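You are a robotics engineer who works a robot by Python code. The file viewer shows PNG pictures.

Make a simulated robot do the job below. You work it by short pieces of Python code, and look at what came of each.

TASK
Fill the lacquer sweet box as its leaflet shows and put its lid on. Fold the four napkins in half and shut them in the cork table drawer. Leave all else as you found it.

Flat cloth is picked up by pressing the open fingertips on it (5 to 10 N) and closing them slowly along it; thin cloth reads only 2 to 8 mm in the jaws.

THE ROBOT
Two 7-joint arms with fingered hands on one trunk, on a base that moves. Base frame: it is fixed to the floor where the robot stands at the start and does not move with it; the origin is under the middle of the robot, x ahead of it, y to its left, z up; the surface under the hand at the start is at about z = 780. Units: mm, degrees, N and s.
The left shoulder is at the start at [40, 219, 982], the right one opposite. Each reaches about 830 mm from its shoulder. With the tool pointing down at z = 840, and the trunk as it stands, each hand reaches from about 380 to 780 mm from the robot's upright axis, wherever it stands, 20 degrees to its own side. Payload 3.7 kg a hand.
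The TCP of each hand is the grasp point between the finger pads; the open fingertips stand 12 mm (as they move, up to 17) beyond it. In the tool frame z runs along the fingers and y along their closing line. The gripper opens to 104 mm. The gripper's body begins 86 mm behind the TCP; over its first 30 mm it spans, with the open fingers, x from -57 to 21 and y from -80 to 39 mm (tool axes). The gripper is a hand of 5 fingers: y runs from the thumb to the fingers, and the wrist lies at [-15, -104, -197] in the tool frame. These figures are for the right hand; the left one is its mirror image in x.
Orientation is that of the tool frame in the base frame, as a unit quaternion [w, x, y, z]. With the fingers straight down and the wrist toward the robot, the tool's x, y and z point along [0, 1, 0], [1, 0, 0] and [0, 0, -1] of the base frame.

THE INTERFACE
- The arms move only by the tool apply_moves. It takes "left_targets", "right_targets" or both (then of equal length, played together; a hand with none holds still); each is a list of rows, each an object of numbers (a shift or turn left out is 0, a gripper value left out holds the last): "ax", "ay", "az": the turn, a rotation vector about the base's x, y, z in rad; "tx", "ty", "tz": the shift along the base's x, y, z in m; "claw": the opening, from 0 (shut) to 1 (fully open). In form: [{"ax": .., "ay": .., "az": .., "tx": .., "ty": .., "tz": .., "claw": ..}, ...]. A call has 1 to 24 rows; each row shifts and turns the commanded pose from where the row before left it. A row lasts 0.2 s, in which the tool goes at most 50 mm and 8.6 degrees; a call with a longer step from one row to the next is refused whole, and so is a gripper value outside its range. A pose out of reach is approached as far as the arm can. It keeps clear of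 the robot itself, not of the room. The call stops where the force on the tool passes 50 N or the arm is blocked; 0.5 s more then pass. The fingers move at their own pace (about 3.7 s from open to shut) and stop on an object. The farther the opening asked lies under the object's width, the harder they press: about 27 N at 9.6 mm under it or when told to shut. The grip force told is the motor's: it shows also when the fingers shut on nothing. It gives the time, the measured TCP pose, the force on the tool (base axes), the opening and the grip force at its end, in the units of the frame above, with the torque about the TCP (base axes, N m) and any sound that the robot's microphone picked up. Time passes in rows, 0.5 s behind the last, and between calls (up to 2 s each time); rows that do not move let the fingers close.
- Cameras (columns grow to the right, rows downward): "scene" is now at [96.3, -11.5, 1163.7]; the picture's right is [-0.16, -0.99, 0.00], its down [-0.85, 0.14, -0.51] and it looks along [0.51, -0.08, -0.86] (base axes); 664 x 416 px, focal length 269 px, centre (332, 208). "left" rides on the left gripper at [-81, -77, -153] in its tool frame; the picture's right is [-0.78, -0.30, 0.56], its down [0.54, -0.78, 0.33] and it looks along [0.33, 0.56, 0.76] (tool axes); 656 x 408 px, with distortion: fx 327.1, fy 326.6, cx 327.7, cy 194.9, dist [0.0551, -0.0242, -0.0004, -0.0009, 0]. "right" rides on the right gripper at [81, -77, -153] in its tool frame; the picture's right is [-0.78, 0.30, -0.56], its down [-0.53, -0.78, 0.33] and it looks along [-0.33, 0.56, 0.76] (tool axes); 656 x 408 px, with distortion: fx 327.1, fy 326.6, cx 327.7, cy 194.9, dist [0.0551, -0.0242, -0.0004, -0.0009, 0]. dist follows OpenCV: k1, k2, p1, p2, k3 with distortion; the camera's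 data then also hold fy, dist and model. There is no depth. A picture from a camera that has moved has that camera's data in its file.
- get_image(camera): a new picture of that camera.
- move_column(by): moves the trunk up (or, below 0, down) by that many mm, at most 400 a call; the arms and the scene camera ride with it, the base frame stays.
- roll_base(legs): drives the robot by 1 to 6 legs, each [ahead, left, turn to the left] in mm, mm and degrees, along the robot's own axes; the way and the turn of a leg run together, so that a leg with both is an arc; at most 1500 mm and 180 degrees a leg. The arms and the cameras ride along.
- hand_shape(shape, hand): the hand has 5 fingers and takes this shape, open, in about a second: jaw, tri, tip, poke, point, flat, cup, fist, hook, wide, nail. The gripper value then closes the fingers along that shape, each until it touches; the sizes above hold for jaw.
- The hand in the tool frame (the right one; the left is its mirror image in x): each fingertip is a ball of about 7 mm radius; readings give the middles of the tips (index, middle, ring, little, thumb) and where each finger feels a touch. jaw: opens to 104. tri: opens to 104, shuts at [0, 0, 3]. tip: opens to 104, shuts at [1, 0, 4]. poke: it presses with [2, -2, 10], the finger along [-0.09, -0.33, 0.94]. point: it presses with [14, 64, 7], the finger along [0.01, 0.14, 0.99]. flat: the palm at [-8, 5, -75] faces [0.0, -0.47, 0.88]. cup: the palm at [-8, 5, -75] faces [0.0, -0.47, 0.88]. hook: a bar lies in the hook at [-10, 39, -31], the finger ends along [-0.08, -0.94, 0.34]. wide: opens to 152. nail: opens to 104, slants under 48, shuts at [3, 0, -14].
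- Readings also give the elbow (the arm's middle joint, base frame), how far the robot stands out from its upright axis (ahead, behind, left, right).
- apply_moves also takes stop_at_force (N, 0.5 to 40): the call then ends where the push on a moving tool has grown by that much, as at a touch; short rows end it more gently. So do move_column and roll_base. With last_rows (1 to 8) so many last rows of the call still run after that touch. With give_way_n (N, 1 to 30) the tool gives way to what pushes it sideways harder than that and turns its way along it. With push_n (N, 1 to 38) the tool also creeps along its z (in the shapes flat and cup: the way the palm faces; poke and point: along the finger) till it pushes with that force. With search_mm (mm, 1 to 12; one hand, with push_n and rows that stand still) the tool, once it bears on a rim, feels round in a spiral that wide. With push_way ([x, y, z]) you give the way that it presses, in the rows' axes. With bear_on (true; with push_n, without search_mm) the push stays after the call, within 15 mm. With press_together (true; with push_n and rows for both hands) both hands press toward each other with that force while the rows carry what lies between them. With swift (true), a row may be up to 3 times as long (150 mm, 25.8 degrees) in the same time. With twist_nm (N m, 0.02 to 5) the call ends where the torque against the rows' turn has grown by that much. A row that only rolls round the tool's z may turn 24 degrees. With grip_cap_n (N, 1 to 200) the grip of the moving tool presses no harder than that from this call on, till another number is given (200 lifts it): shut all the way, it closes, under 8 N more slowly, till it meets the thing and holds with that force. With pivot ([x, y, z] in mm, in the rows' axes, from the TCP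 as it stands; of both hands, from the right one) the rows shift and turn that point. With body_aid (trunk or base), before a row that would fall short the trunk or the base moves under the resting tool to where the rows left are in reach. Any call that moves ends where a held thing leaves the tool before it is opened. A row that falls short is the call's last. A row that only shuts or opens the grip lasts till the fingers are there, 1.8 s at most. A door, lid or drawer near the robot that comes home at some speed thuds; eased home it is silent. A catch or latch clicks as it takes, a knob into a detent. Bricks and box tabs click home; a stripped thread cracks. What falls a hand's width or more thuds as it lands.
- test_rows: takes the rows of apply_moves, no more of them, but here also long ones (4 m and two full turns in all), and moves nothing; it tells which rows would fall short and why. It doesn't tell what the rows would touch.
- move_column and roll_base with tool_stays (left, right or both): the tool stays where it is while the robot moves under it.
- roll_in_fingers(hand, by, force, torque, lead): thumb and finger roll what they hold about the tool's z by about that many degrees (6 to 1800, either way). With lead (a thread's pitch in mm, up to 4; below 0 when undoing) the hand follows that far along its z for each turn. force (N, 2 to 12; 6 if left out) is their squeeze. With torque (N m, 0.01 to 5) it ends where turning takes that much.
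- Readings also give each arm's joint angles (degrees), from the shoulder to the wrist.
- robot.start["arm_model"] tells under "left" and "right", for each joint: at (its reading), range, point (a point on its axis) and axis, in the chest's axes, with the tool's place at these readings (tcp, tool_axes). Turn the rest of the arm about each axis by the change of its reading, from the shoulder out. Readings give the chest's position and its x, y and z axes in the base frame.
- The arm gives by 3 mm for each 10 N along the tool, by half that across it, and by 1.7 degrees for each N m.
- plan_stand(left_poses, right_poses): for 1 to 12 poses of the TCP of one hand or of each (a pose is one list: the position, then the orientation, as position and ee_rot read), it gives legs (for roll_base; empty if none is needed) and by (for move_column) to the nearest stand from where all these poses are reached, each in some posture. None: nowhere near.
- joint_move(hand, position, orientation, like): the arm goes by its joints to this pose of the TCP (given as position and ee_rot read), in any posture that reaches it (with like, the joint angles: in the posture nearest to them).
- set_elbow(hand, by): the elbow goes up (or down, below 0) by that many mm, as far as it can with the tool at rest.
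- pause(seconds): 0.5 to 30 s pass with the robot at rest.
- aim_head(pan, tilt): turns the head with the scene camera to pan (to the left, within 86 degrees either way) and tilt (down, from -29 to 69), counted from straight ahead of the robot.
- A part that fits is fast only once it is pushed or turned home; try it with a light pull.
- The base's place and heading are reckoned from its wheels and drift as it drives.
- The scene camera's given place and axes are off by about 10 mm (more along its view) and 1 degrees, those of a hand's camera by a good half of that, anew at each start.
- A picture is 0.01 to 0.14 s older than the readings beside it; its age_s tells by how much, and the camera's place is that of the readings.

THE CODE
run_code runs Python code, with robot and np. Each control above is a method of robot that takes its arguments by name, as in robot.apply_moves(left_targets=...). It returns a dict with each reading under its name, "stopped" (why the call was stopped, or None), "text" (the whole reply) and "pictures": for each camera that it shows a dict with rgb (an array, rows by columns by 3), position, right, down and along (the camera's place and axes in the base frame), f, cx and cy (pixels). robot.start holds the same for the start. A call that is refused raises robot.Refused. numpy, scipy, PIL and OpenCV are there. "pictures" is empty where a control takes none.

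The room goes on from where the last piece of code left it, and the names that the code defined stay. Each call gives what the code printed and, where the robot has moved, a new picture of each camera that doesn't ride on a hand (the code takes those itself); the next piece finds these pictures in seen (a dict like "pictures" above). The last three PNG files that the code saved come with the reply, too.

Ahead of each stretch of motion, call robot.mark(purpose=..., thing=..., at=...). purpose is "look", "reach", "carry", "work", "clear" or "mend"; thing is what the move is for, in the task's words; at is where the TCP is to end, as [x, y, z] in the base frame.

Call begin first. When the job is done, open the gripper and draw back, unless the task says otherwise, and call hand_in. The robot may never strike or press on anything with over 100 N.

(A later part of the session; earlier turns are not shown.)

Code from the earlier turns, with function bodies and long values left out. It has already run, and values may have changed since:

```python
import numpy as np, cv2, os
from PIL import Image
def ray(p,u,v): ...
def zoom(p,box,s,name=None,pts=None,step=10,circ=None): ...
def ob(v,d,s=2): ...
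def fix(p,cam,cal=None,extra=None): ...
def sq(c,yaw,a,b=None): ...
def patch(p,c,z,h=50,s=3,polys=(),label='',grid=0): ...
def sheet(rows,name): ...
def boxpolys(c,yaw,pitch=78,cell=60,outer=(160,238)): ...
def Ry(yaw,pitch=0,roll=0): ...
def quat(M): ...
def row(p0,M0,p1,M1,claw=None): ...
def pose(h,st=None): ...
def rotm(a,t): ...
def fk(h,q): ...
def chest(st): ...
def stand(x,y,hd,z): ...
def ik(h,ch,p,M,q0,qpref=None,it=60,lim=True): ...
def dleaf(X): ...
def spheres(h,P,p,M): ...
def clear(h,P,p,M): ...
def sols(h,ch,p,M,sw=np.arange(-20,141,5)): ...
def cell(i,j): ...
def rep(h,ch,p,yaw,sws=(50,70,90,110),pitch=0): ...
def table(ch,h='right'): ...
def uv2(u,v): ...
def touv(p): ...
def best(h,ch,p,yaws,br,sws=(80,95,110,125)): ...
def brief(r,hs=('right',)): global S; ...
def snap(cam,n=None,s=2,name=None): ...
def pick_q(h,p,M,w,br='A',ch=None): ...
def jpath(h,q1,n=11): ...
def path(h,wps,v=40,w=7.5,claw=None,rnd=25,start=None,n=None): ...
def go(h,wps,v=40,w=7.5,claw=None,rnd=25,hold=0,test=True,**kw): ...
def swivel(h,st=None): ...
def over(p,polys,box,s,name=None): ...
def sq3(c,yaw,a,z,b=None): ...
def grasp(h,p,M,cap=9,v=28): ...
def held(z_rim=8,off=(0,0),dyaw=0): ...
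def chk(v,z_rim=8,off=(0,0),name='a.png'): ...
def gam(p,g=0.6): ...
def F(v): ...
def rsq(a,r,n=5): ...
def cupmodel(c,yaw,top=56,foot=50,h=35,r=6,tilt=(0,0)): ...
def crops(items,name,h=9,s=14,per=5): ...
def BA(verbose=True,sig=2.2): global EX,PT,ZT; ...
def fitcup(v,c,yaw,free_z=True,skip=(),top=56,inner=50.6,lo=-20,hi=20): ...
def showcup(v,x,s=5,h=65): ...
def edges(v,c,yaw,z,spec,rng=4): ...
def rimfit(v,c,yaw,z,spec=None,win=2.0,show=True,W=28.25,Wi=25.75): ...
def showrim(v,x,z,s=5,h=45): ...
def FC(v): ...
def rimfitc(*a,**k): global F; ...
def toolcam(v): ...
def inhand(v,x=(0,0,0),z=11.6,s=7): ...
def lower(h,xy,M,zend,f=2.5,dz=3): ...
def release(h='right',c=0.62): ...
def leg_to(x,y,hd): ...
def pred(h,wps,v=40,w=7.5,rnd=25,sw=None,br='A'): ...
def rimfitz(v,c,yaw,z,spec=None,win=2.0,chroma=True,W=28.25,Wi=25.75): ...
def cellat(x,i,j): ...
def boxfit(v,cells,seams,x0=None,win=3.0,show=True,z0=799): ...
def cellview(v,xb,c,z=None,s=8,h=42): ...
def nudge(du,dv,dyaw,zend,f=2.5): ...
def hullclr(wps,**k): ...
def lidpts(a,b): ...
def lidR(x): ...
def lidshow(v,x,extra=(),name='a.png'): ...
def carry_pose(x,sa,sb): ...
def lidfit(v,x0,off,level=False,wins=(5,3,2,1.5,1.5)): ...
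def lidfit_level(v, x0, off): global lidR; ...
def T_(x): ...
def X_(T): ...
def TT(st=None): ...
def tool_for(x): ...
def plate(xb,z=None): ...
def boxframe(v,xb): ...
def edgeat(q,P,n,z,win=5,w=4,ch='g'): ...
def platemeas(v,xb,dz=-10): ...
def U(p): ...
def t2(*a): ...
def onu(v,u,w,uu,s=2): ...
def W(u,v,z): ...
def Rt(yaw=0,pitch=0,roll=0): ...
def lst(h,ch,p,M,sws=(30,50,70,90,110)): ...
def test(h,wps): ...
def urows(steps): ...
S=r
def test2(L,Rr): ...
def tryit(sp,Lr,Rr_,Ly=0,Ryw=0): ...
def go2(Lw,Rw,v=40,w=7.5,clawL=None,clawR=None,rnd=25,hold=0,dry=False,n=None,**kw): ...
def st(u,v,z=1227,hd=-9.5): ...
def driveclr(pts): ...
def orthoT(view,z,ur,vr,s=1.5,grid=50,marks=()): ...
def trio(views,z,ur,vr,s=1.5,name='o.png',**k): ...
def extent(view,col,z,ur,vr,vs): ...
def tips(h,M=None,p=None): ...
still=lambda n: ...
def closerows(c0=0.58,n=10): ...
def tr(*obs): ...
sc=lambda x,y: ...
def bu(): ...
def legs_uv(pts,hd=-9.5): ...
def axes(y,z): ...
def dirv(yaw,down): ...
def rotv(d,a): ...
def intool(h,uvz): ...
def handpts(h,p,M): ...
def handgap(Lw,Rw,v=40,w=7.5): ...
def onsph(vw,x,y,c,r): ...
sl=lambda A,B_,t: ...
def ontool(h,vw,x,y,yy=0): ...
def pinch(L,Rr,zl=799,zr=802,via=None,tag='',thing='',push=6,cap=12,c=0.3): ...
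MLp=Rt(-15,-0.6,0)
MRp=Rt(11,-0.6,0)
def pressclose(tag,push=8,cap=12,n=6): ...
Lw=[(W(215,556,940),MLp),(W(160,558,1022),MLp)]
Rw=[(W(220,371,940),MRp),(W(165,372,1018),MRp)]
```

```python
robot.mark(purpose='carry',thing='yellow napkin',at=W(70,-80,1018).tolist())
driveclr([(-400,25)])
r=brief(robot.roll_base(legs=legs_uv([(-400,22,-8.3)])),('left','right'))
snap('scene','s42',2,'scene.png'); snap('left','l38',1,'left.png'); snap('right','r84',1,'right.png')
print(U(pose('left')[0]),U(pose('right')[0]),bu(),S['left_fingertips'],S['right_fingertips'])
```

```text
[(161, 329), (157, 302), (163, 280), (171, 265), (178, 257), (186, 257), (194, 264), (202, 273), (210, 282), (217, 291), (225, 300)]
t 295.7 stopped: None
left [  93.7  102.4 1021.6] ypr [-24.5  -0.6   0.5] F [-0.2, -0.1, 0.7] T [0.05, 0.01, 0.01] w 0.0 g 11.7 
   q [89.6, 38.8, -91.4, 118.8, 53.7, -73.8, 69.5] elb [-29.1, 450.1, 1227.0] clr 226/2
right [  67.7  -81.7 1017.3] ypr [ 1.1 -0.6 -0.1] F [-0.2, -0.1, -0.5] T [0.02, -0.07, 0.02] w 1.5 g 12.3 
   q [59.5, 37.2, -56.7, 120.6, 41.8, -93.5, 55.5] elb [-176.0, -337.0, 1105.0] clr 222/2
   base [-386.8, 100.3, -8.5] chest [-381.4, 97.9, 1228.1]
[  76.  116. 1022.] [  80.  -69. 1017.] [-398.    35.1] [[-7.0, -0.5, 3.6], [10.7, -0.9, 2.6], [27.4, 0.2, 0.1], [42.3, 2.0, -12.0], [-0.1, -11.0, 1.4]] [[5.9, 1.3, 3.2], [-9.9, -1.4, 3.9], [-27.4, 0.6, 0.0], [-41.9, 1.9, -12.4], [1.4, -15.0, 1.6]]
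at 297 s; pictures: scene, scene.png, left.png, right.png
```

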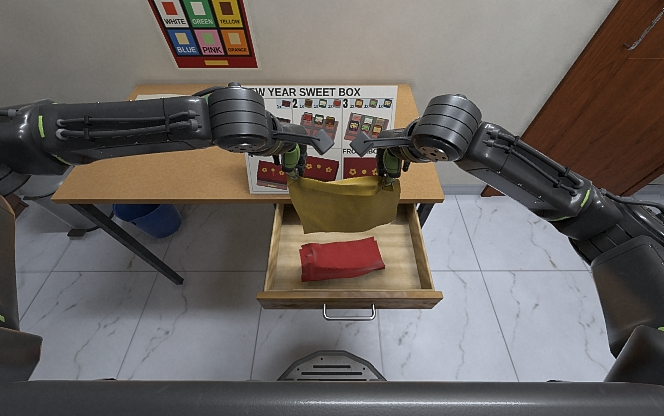

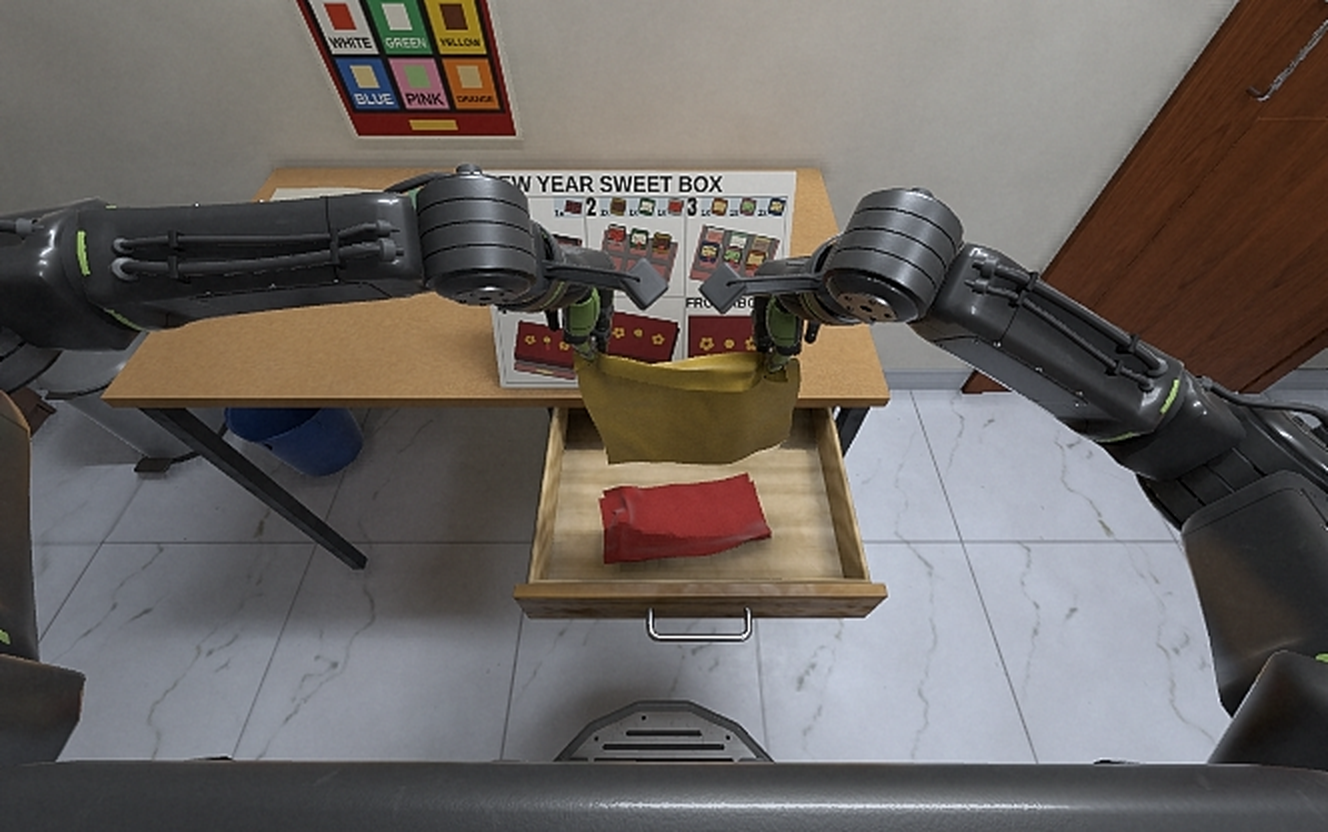

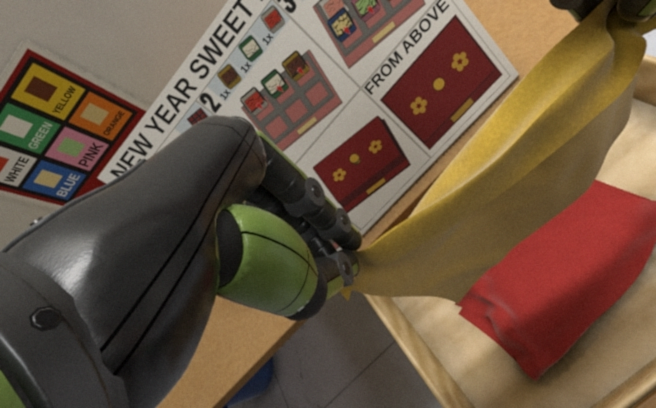

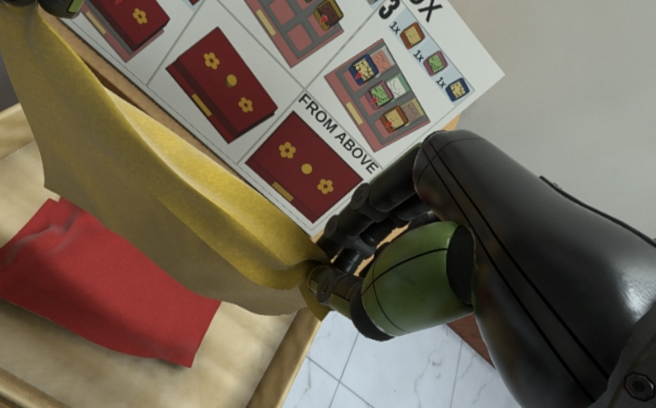

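```python
snap('scene','s43',0); snap('left','l39',0); snap('right','r85',0)
print('bottom-left',tr(('s43',304.5,232),('r85',45,188),('l39',457,301)))
zoom(F('s43'),(275,160,415,250),8,'z1.png')
Image.fromarray(np.hstack([zoom(F('l39'),(320,0,656,330),2.5),zoom(F('r85'),(0,0,350,330),2.5)])).save('z2.png')
trio(['s43'],676,(-100,220),(-250,230),1.5,name='z3.png')
```

```text
bottom-left (array([ 62., 110., 809.]), [2.0, 3.5, 3.4])
at 297 s; pictures: z1.png, z2.png, z3.png
```

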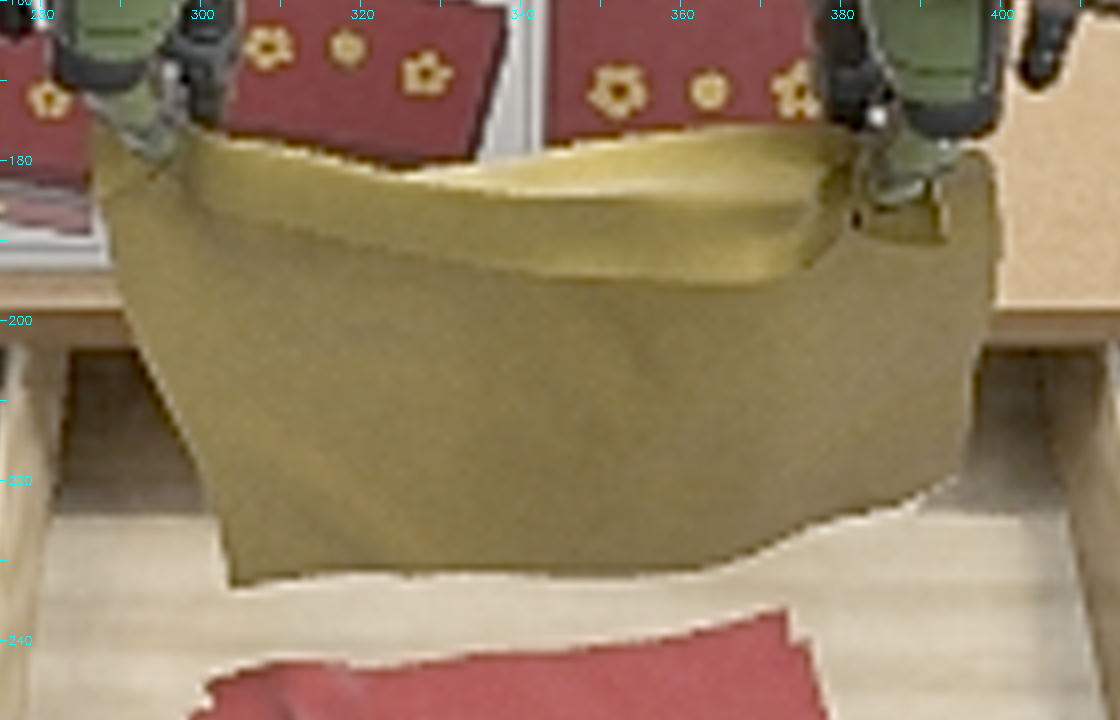

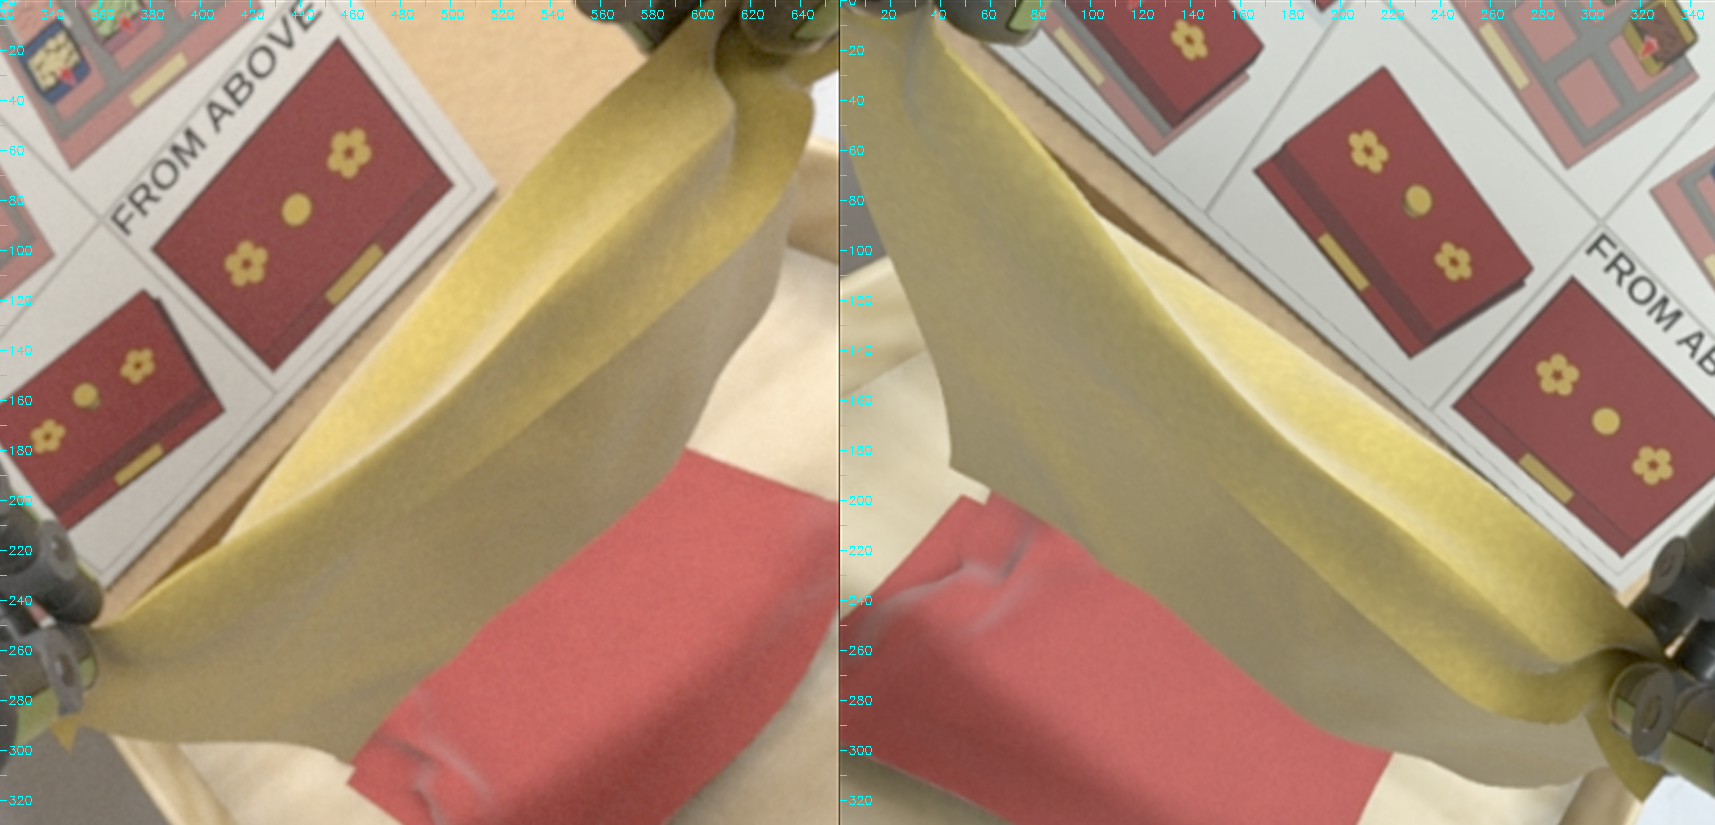

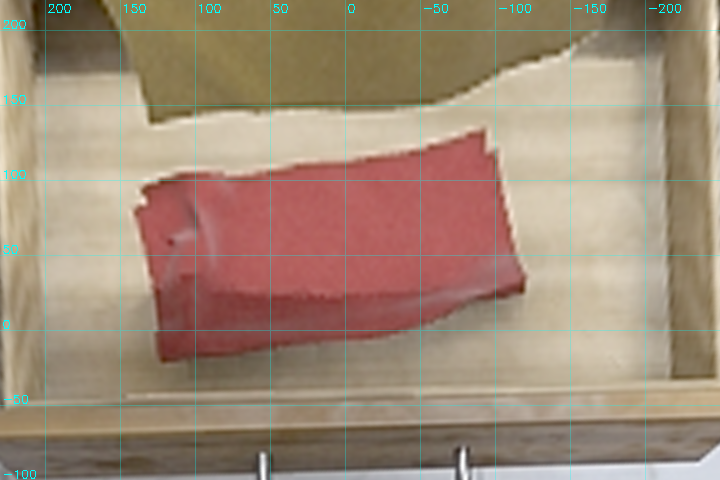

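```python
def onplane_u(vw,x,y,u):
    o,d=ray(F(vw),x,y); t=(u-touv(o)[0])/(touv(o+d)[0]-touv(o)[0]); return U(o+t*d)
for u in (60,80,100): print(u,onplane_u('s43',395,219.5,u),onplane_u('s43',365,231,u),onplane_u('l39',630,118,u),onplane_u('r85',195,297,u),onplane_u('l39',585,190,u))
print(tr(('s43',395,219.5),('l39',630,118)),tr(('s43',365,231),('r85',195,297),('l39',585,190)))
print('right top corner',tr(('s43',393,190),('r85',322,321)),'flap edge',tr(('s43',370,195.5),('r85',275,289),('l39',620,92)))
```

```text
60 [  60. -114.  885.] [ 60. -48. 829.] [ 60. -81. 890.] [ 60. -52. 830.] [ 60. -44. 817.]
80 [  80. -122.  855.] [ 80. -52. 796.] [  80. -115.  822.] [ 80. -65. 736.] [ 80. -69. 731.]
100 [ 100. -130.  825.] [100. -56. 762.] [ 100. -149.  754.] [100. -79. 643.] [100. -94. 646.]
(array([  81., -117.,  840.]), [11.1, 11.1]) (array([ 62., -48., 821.]), [2.5, 5.0, 6.0])
right top corner (array([  48.,  -86., 1011.]), [1.3, 1.3]) flap edge (array([ 48., -48., 991.]), [6.6, 13.8, 8.3])
at 297 s; pictures: none, as the robot has not moved
```

```python
robot.mark(purpose='work',thing='yellow napkin (fold in half in the drawer)',at=W(100,-87,741).tolist())
prof=[(8,960),(2,915),(20,888),(62,835),(100,780)]
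Lw=[(W(u,100,z),MLp) for u,z in prof]; Rw=[(W(u+4,-87,z-38),MRp) for u,z in prof]
handgap(Lw,Rw,16,5)
r=go2(Lw,Rw,v=16,rnd=15,hold=1)
snap('scene','s44',0); snap('left','l40',1,'left.png'); snap('right','r86',1,'right.png')
trio(['l40','s44','r86'],684,(-80,180),(-200,200),1.4,name='z2.png')
```

```text
gap [12, 13, 14, 15, 16, 17, 18, 18, 19, 19, 19, 20, 21, 21, 22, 22, 22, 23, 23, 24, 25, 25] 
dist [185, 185, 185, 185, 186, 186, 187, 187, 188, 188, 188, 189, 189, 189, 189, 189, 189, 190, 190, 190, 190, 190]
rows 23 min cam dist 63 every row is in reach
t 301.7 stopped: None
left [114.2  80.4 779.9] ypr [-24.5  -0.7  -0. ] F [-0.1, -0.1, 0.6] T [0.02, 0.02, 0.0] w 0.0 g 11.7 
   q [64.6, 28.0, -103.9, 92.6, 23.5, -51.6, 78.6] elb [-37.0, 399.1, 1100.9] clr 83/2
right [  87.2 -104.8  741.8] ypr [ 1.6 -0.6 -0.1] F [-0.1, 0.0, 0.0] T [0.04, -0.03, 0.03] w 1.5 g 12.2 
   q [36.6, 33.5, -69.2, 89.9, 15.7, -53.1, 55.8] elb [-235.2, -309.1, 1013.0] clr 65/2
   left joints allow a turn about the tool's z of : [40.0, -130.0]
   right joints allow a turn about the tool's z of : [130.0, -40.0]
   base [-386.9, 100.1, -8.5] chest [-382.1, 96.1, 1228.6]
at 302 s; pictures: scene, left.png, right.png, z2.png
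```

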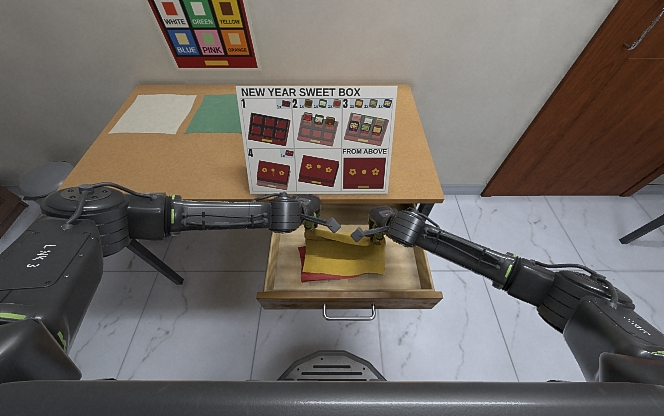

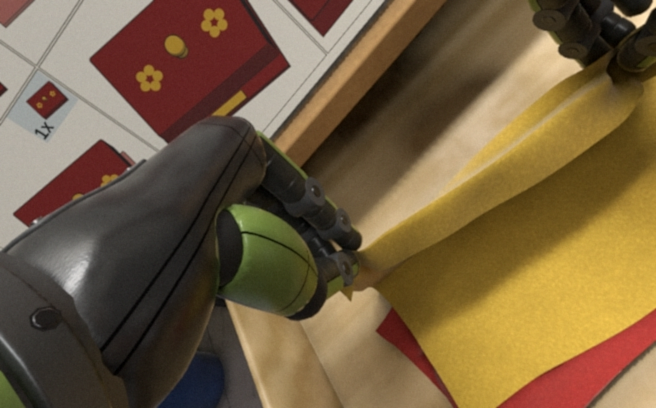

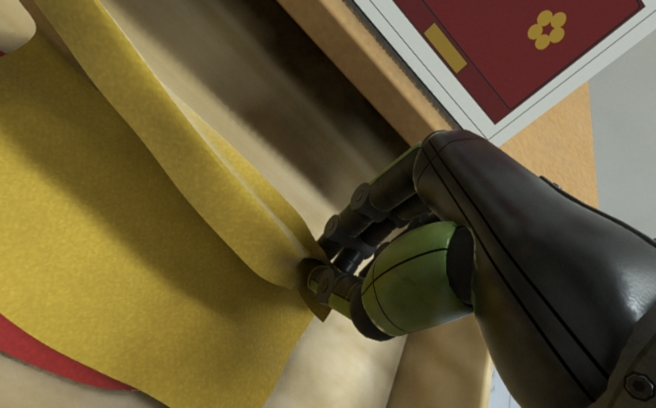

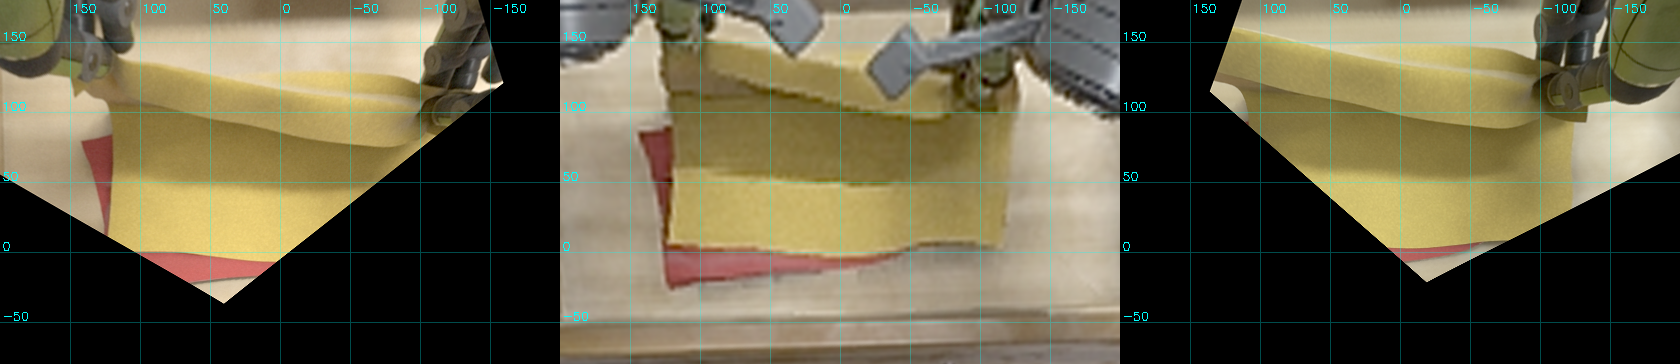

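```python
Lw=[(W(55,100,760),MLp),(W(27,100,728),MLp),(W(33,100,696),MLp)]; Rw=[(W(80,-88,735),MRp),(W(65,-89,722),MRp),(W(69,-90,701),MRp)]
handgap(Lw,Rw,12,5)
r=go2(Lw,Rw,v=12,rnd=10,hold=1)
snap('scene','s45',0); snap('left','l41',1,'left.png'); snap('right','r87',1,'right.png')
trio(['l41','s45','r87'],686,(-80,180),(-200,200),1.4,name='z2.png')
```

```text
gap [25, 24, 24, 25, 26, 27, 28, 28, 28, 29, 28, 28] 
dist [190, 190, 190, 191, 191, 192, 192, 192, 192, 193, 193, 193]
rows 13 min cam dist 75 every row is in reach
t 304.7 stopped: None
left [ 48.5  93.3 696.6] ypr [-24.5  -0.8  -0.1] F [-0.2, -0.4, 0.6] T [0.02, -0.01, 0.01] w 0.0 g 12.0 
   q [52.6, 27.4, -106.7, 91.0, 6.5, -51.3, 89.3] elb [-69.0, 401.1, 1046.8] clr 129/2
right [ 53.  -99.1 700.9] ypr [ 1.6 -0.6  0.2] F [-0.2, 0.4, -0.3] T [0.02, -0.05, 0.01] w 1.5 g 11.9 
   q [30.8, 33.6, -70.4, 89.3, 8.4, -49.5, 60.9] elb [-258.0, -305.9, 996.2] clr 94/2
   left joints allow a turn about the tool's z of : [150.0, -150.0]
   right joints allow a turn about the tool's z of : [140.0, -40.0]
   base [-386.9, 100.1, -8.5] chest [-382.9, 95.9, 1227.6]
at 305 s; pictures: scene, left.png, right.png, z2.png
```

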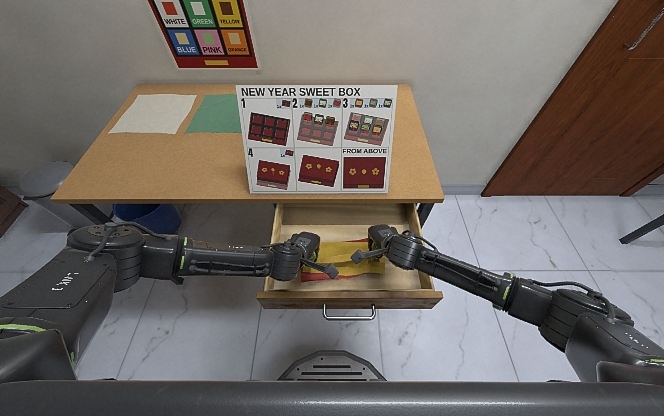

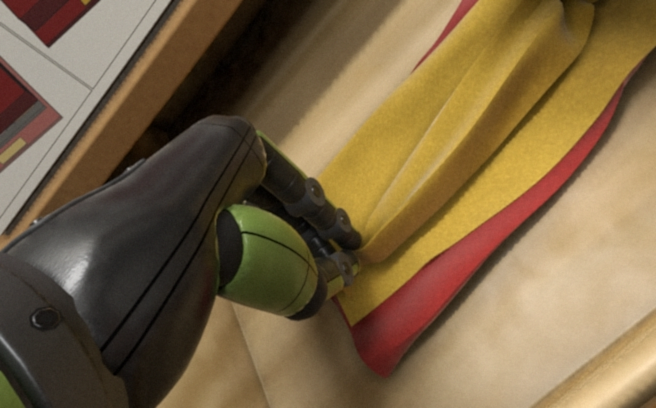

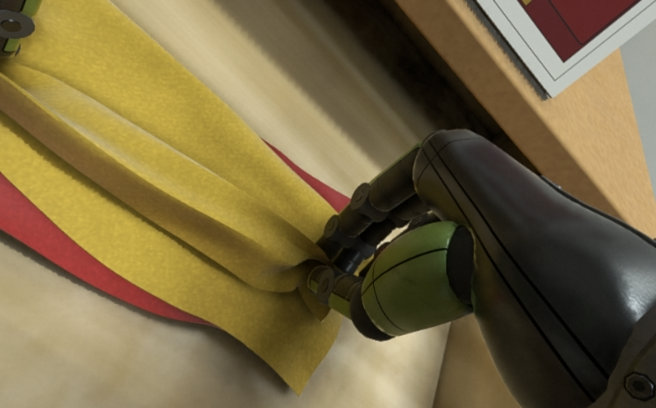

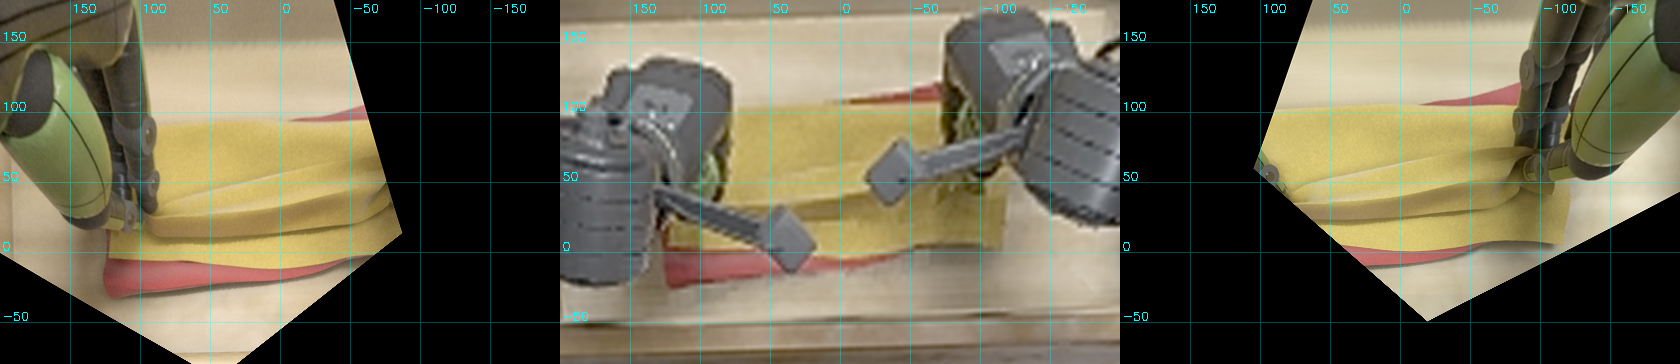

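```python
robot.mark(purpose='clear',thing='yellow napkin',at=W(50,-90,880).tolist())
r=brief(robot.apply_moves(left_targets=[dict(claw=0.25)],right_targets=[dict(claw=0.35)]),('left','right'))
snap('scene','s46',0); snap('left','l42',1,'left.png'); snap('right','r88',1,'right.png')
trio(['l42','s46','r88'],686,(-80,180),(-200,200),1.4,name='z2.png')
```

```text
t 305.9 stopped: None
left [ 48.4  93.3 696.4] ypr [-24.5  -0.8  -0.1] F [0.0, -0.1, 0.5] T [0.05, 0.02, 0.0] w 24.1 g 0.1 
   q [52.6, 27.4, -106.7, 91.0, 6.5, -51.3, 89.3] elb [-69.0, 401.1, 1046.8] clr 129/2
right [ 53.1 -99.6 701. ] ypr [ 1.6 -0.6  0.2] F [-0.2, 0.0, -0.2] T [0.01, -0.05, 0.0] w 36.3 g 0.0 
   q [30.9, 33.7, -70.4, 89.3, 8.4, -49.5, 60.9] elb [-258.0, -305.9, 996.2] clr 94/2
   left_mean force : [-0.11, -0.18, 0.47]
   right_mean force : [-0.17, 0.17, -0.14]
   left joints allow a turn about the tool's z of : [150.0, -150.0]
   right joints allow a turn about the tool's z of : [140.0, -40.0]
   base [-386.9, 100.1, -8.5] chest [-382.9, 95.9, 1227.6]
at 306 s; pictures: scene, left.png, right.png, z2.png
```

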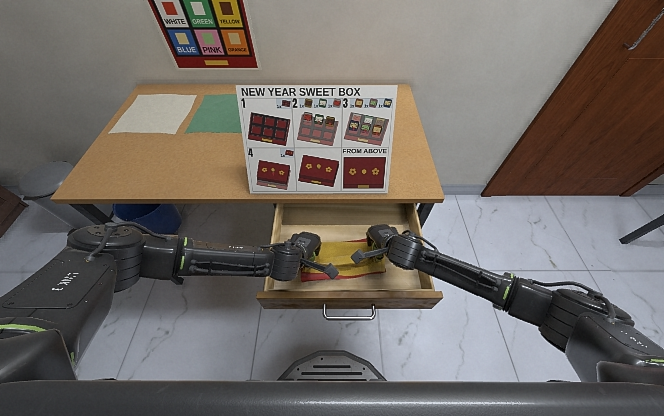

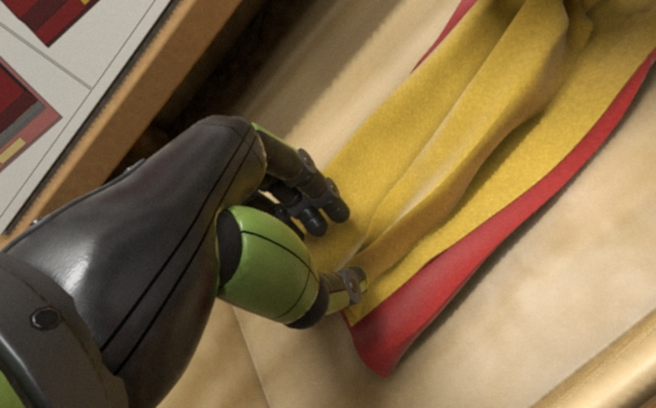

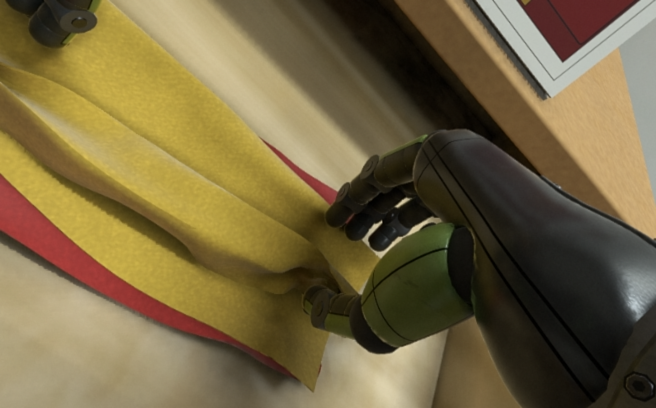

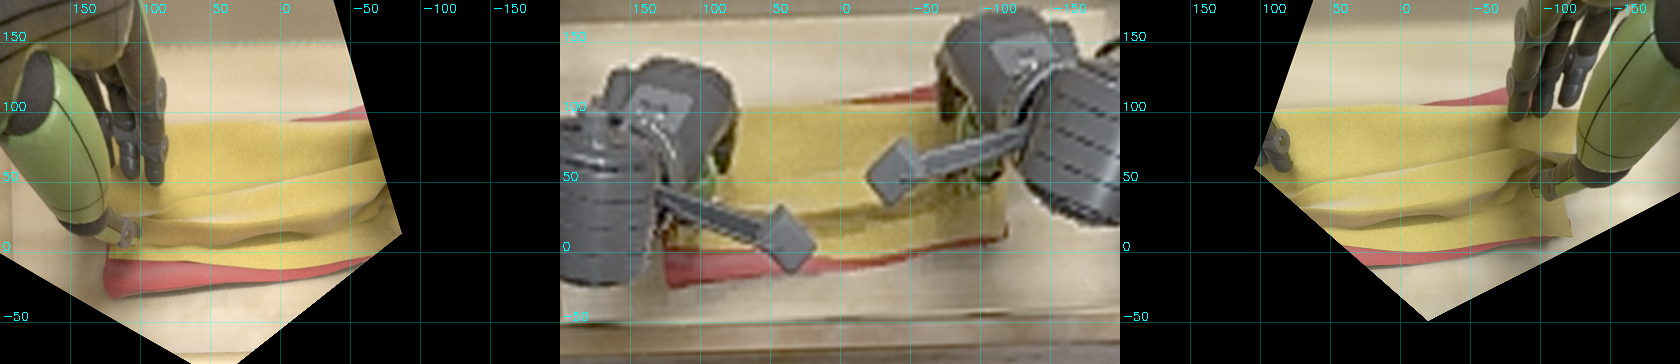

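```python
robot.mark(purpose='work',thing='yellow napkin (smooth the pleat)',at=W(47,-94,696).tolist())
def unpleat(h,c0,c1,n=8,pre=4,extra=0):
    y=pose(h)[1][:,1].copy(); y[2]=0; d=-((c1-c0)*104/2+extra)/n/1000*y
    return still(pre)+[dict(tx=float(d[0]),ty=float(d[1]),claw=float(c)) for c in np.linspace(c0,c1,n+1)[1:]]+still(1)
r=brief(robot.apply_moves(right_targets=unpleat('right',0.35,0.75),push_n=3),('right',))
snap('scene','s47',0); snap('left','l43',1,'left.png'); snap('right','r89',1,'right.png')
trio(['l43','s47','r89'],686,(-80,180),(-200,200),1.4,name='z2.png'); print(U(pose('right')[0]))
```

```text
t 308.8 stopped: None
right [  32.2 -101.   684. ] ypr [ 1.6 -0.6  0.2] F [0.0, -0.1, 0.0] T [0.02, -0.03, 0.02] w 77.1 g 0.0 
   q [27.3, 34.4, -70.0, 89.8, 4.6, -48.2, 62.9] elb [-274.1, -307.1, 989.2] clr 116/2
   right joints allow a turn about the tool's z of : [160.0, -40.0]
   base [-386.9, 100.1, -8.5] chest [-383.1, 95.8, 1227.6]
[ 48. -94. 684.]
at 309 s; pictures: scene, left.png, right.png, z2.png
```

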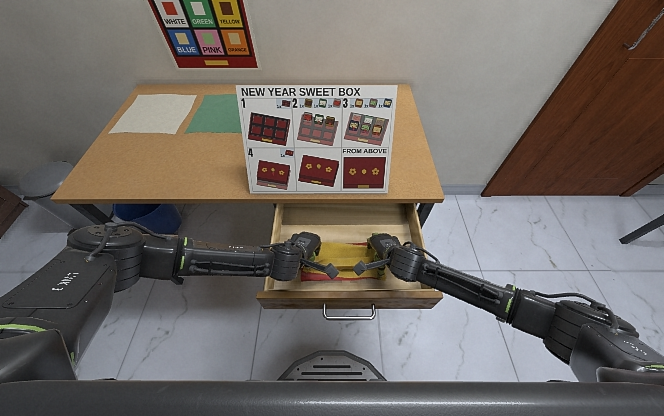

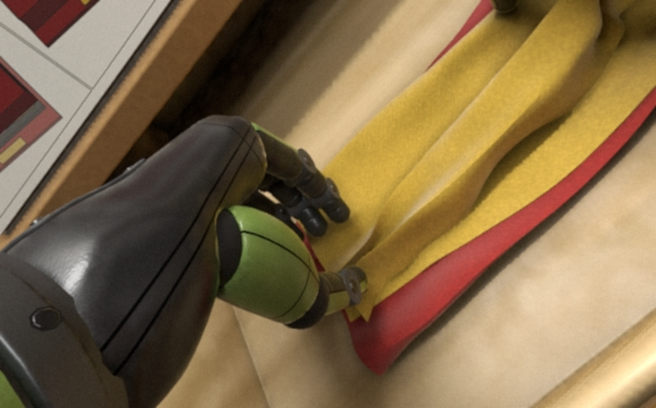

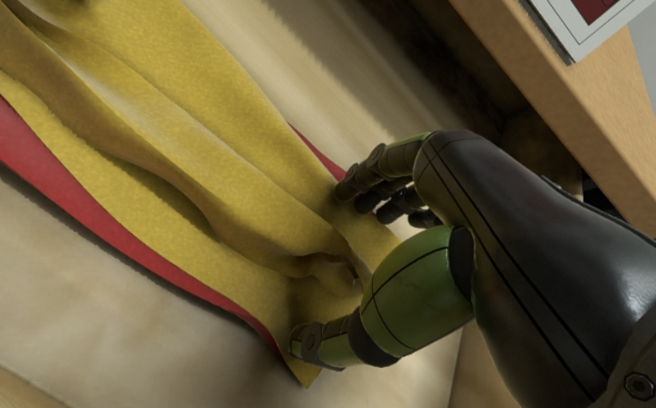

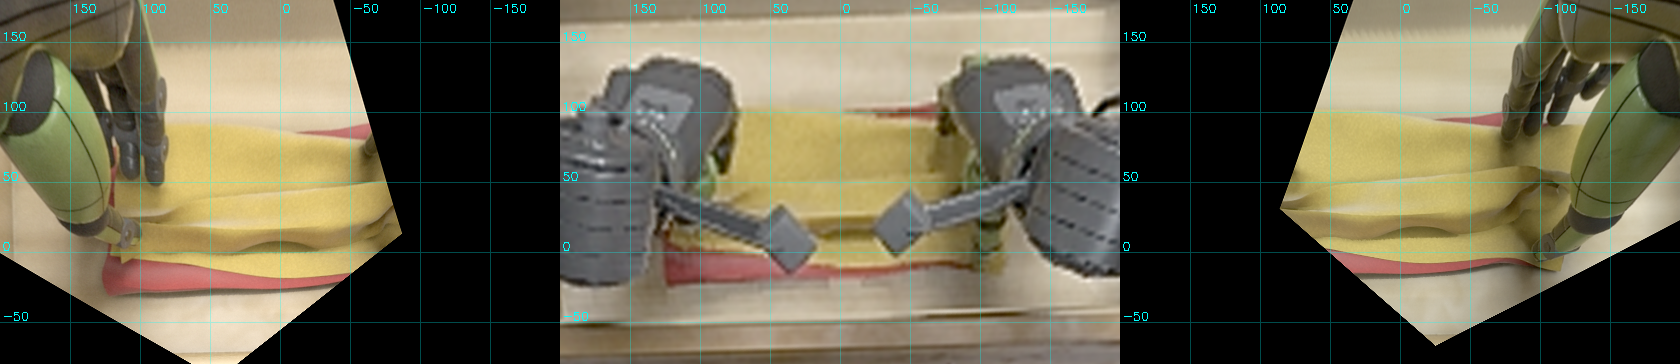

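```python
robot.mark(purpose='clear',thing='yellow napkin',at=W(30,-95,790).tolist())
Lw=[(W(33,102,740),MLp),(W(25,110,800),MLp)]; Rw=[(W(48,-94,735),MRp),(W(30,-100,800),MRp)]
r=go2(Lw,Rw,v=25,clawR=0.35,rnd=10)
snap('scene','s48',0); snap('left','l44',2,'left.png'); snap('right','r90',2,'right.png')
trio(['l44','s48','r90'],676,(-80,160),(-170,170),1.6,name='z2.png')
```

```text
rows 6 min cam dist 76 every row is in reach
t 310.6 stopped: None
left [ 42.8 104.9 800.6] ypr [-24.4  -0.5   0.1] F [-0.2, 0.1, 0.5] T [0.02, -0.01, 0.0] w 24.4 g 0.0 
   q [62.7, 35.3, -104.6, 111.0, 16.9, -62.5, 84.4] elb [-52.9, 437.9, 1101.1] clr 158/2
right [  13.6 -103.5  799.8] ypr [ 1.2 -0.5 -0.2] F [-0.3, -0.1, -0.3] T [0.03, -0.07, 0.0] w 37.8 g 0.1 
   q [32.0, 43.4, -67.2, 113.9, 13.3, -66.2, 61.1] elb [-274.8, -348.9, 1027.0] clr 154/2
   left joints allow a turn about the tool's z of : [60.0, -120.0]
   right joints allow a turn about the tool's z of : [70.0, -220.0]
   base [-386.9, 100.1, -8.5] chest [-383.0, 95.9, 1228.4]
at 311 s; pictures: scene, left.png, right.png, z2.png
```

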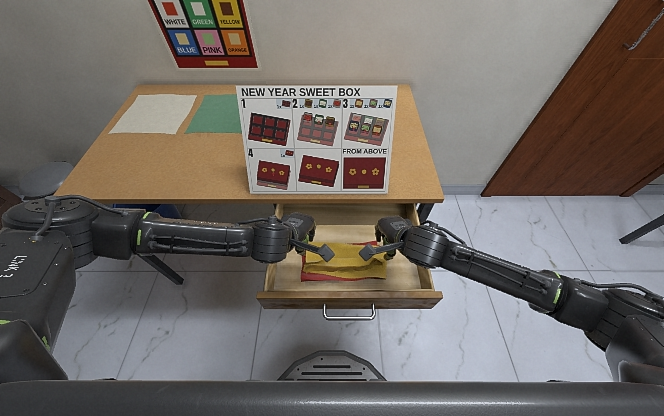

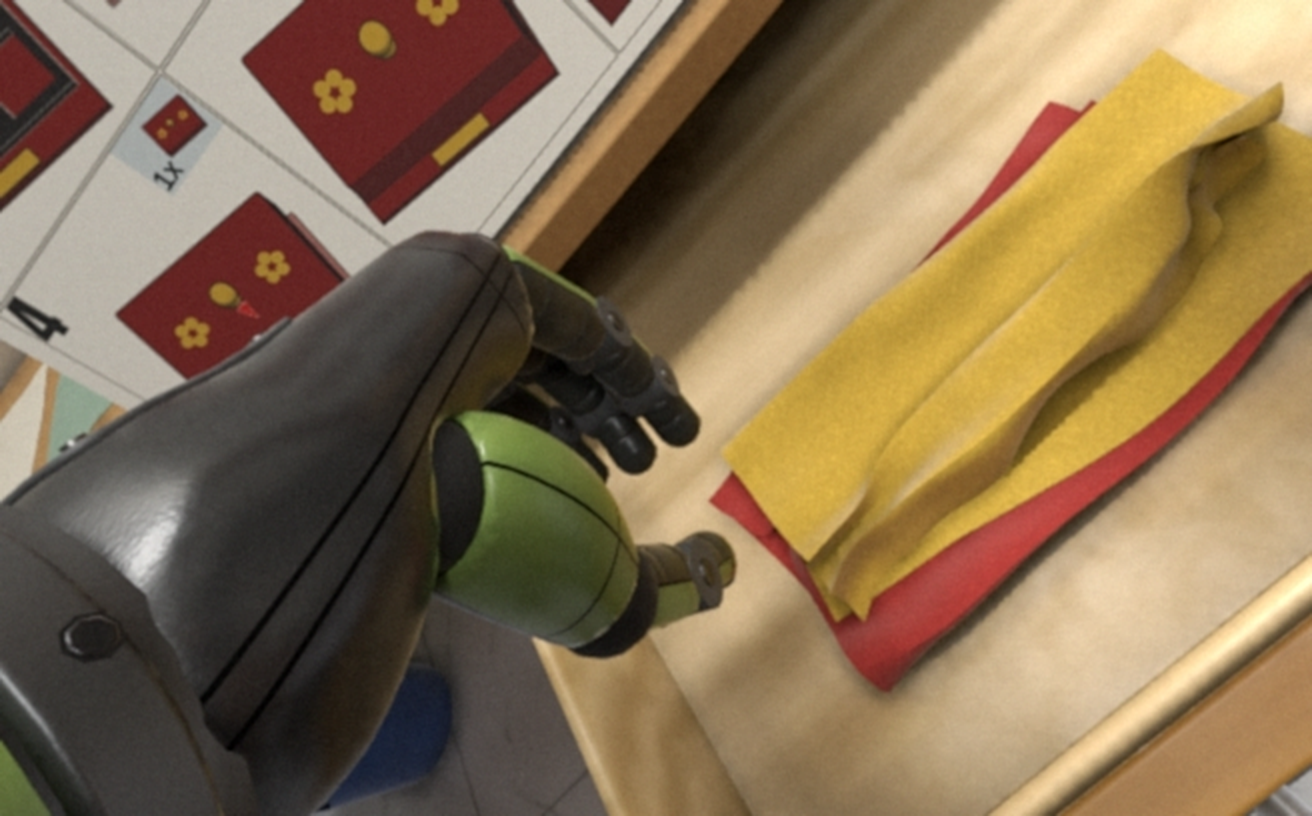

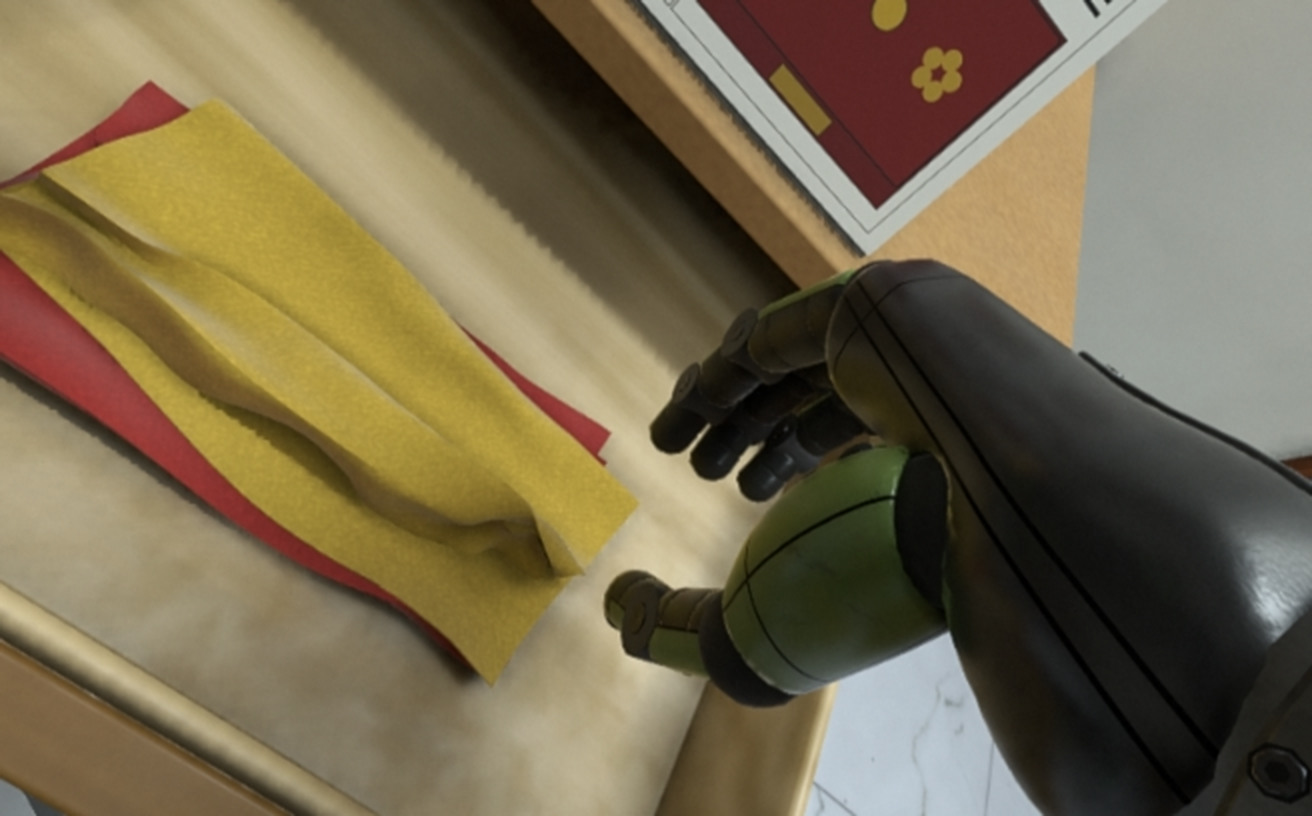

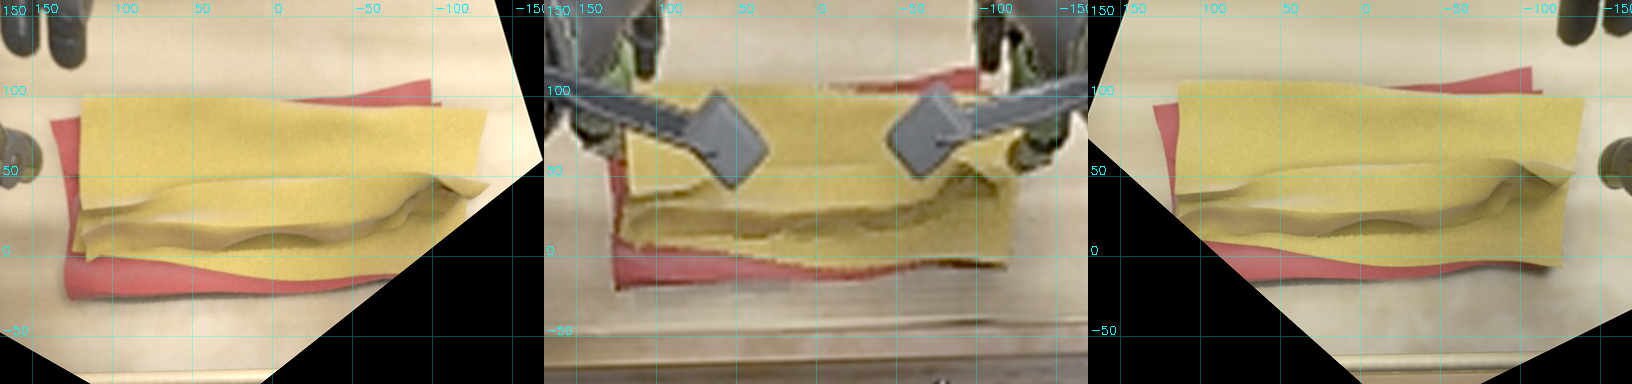

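```python
def enh(im): 
    g=im.astype(np.float32); b=cv2.GaussianBlur(g,(0,0),25); return np.clip((g-b)*2.2+b*0.9+10,0,255).astype(np.uint8)
Image.fromarray(np.hstack([enh(zoom(F('r90'),(200,220,330,350),6)),enh(zoom(F('r89'),(260,200,390,330),6))])).save('z1.png')
Image.fromarray(np.hstack([enh(zoom(F('l44'),(536,15,656,145),6)),enh(zoom(F('r88'),(240,210,370,340),6))])).save('z2.png')
```

```text
at 311 s; pictures: z1.png, z2.png
```

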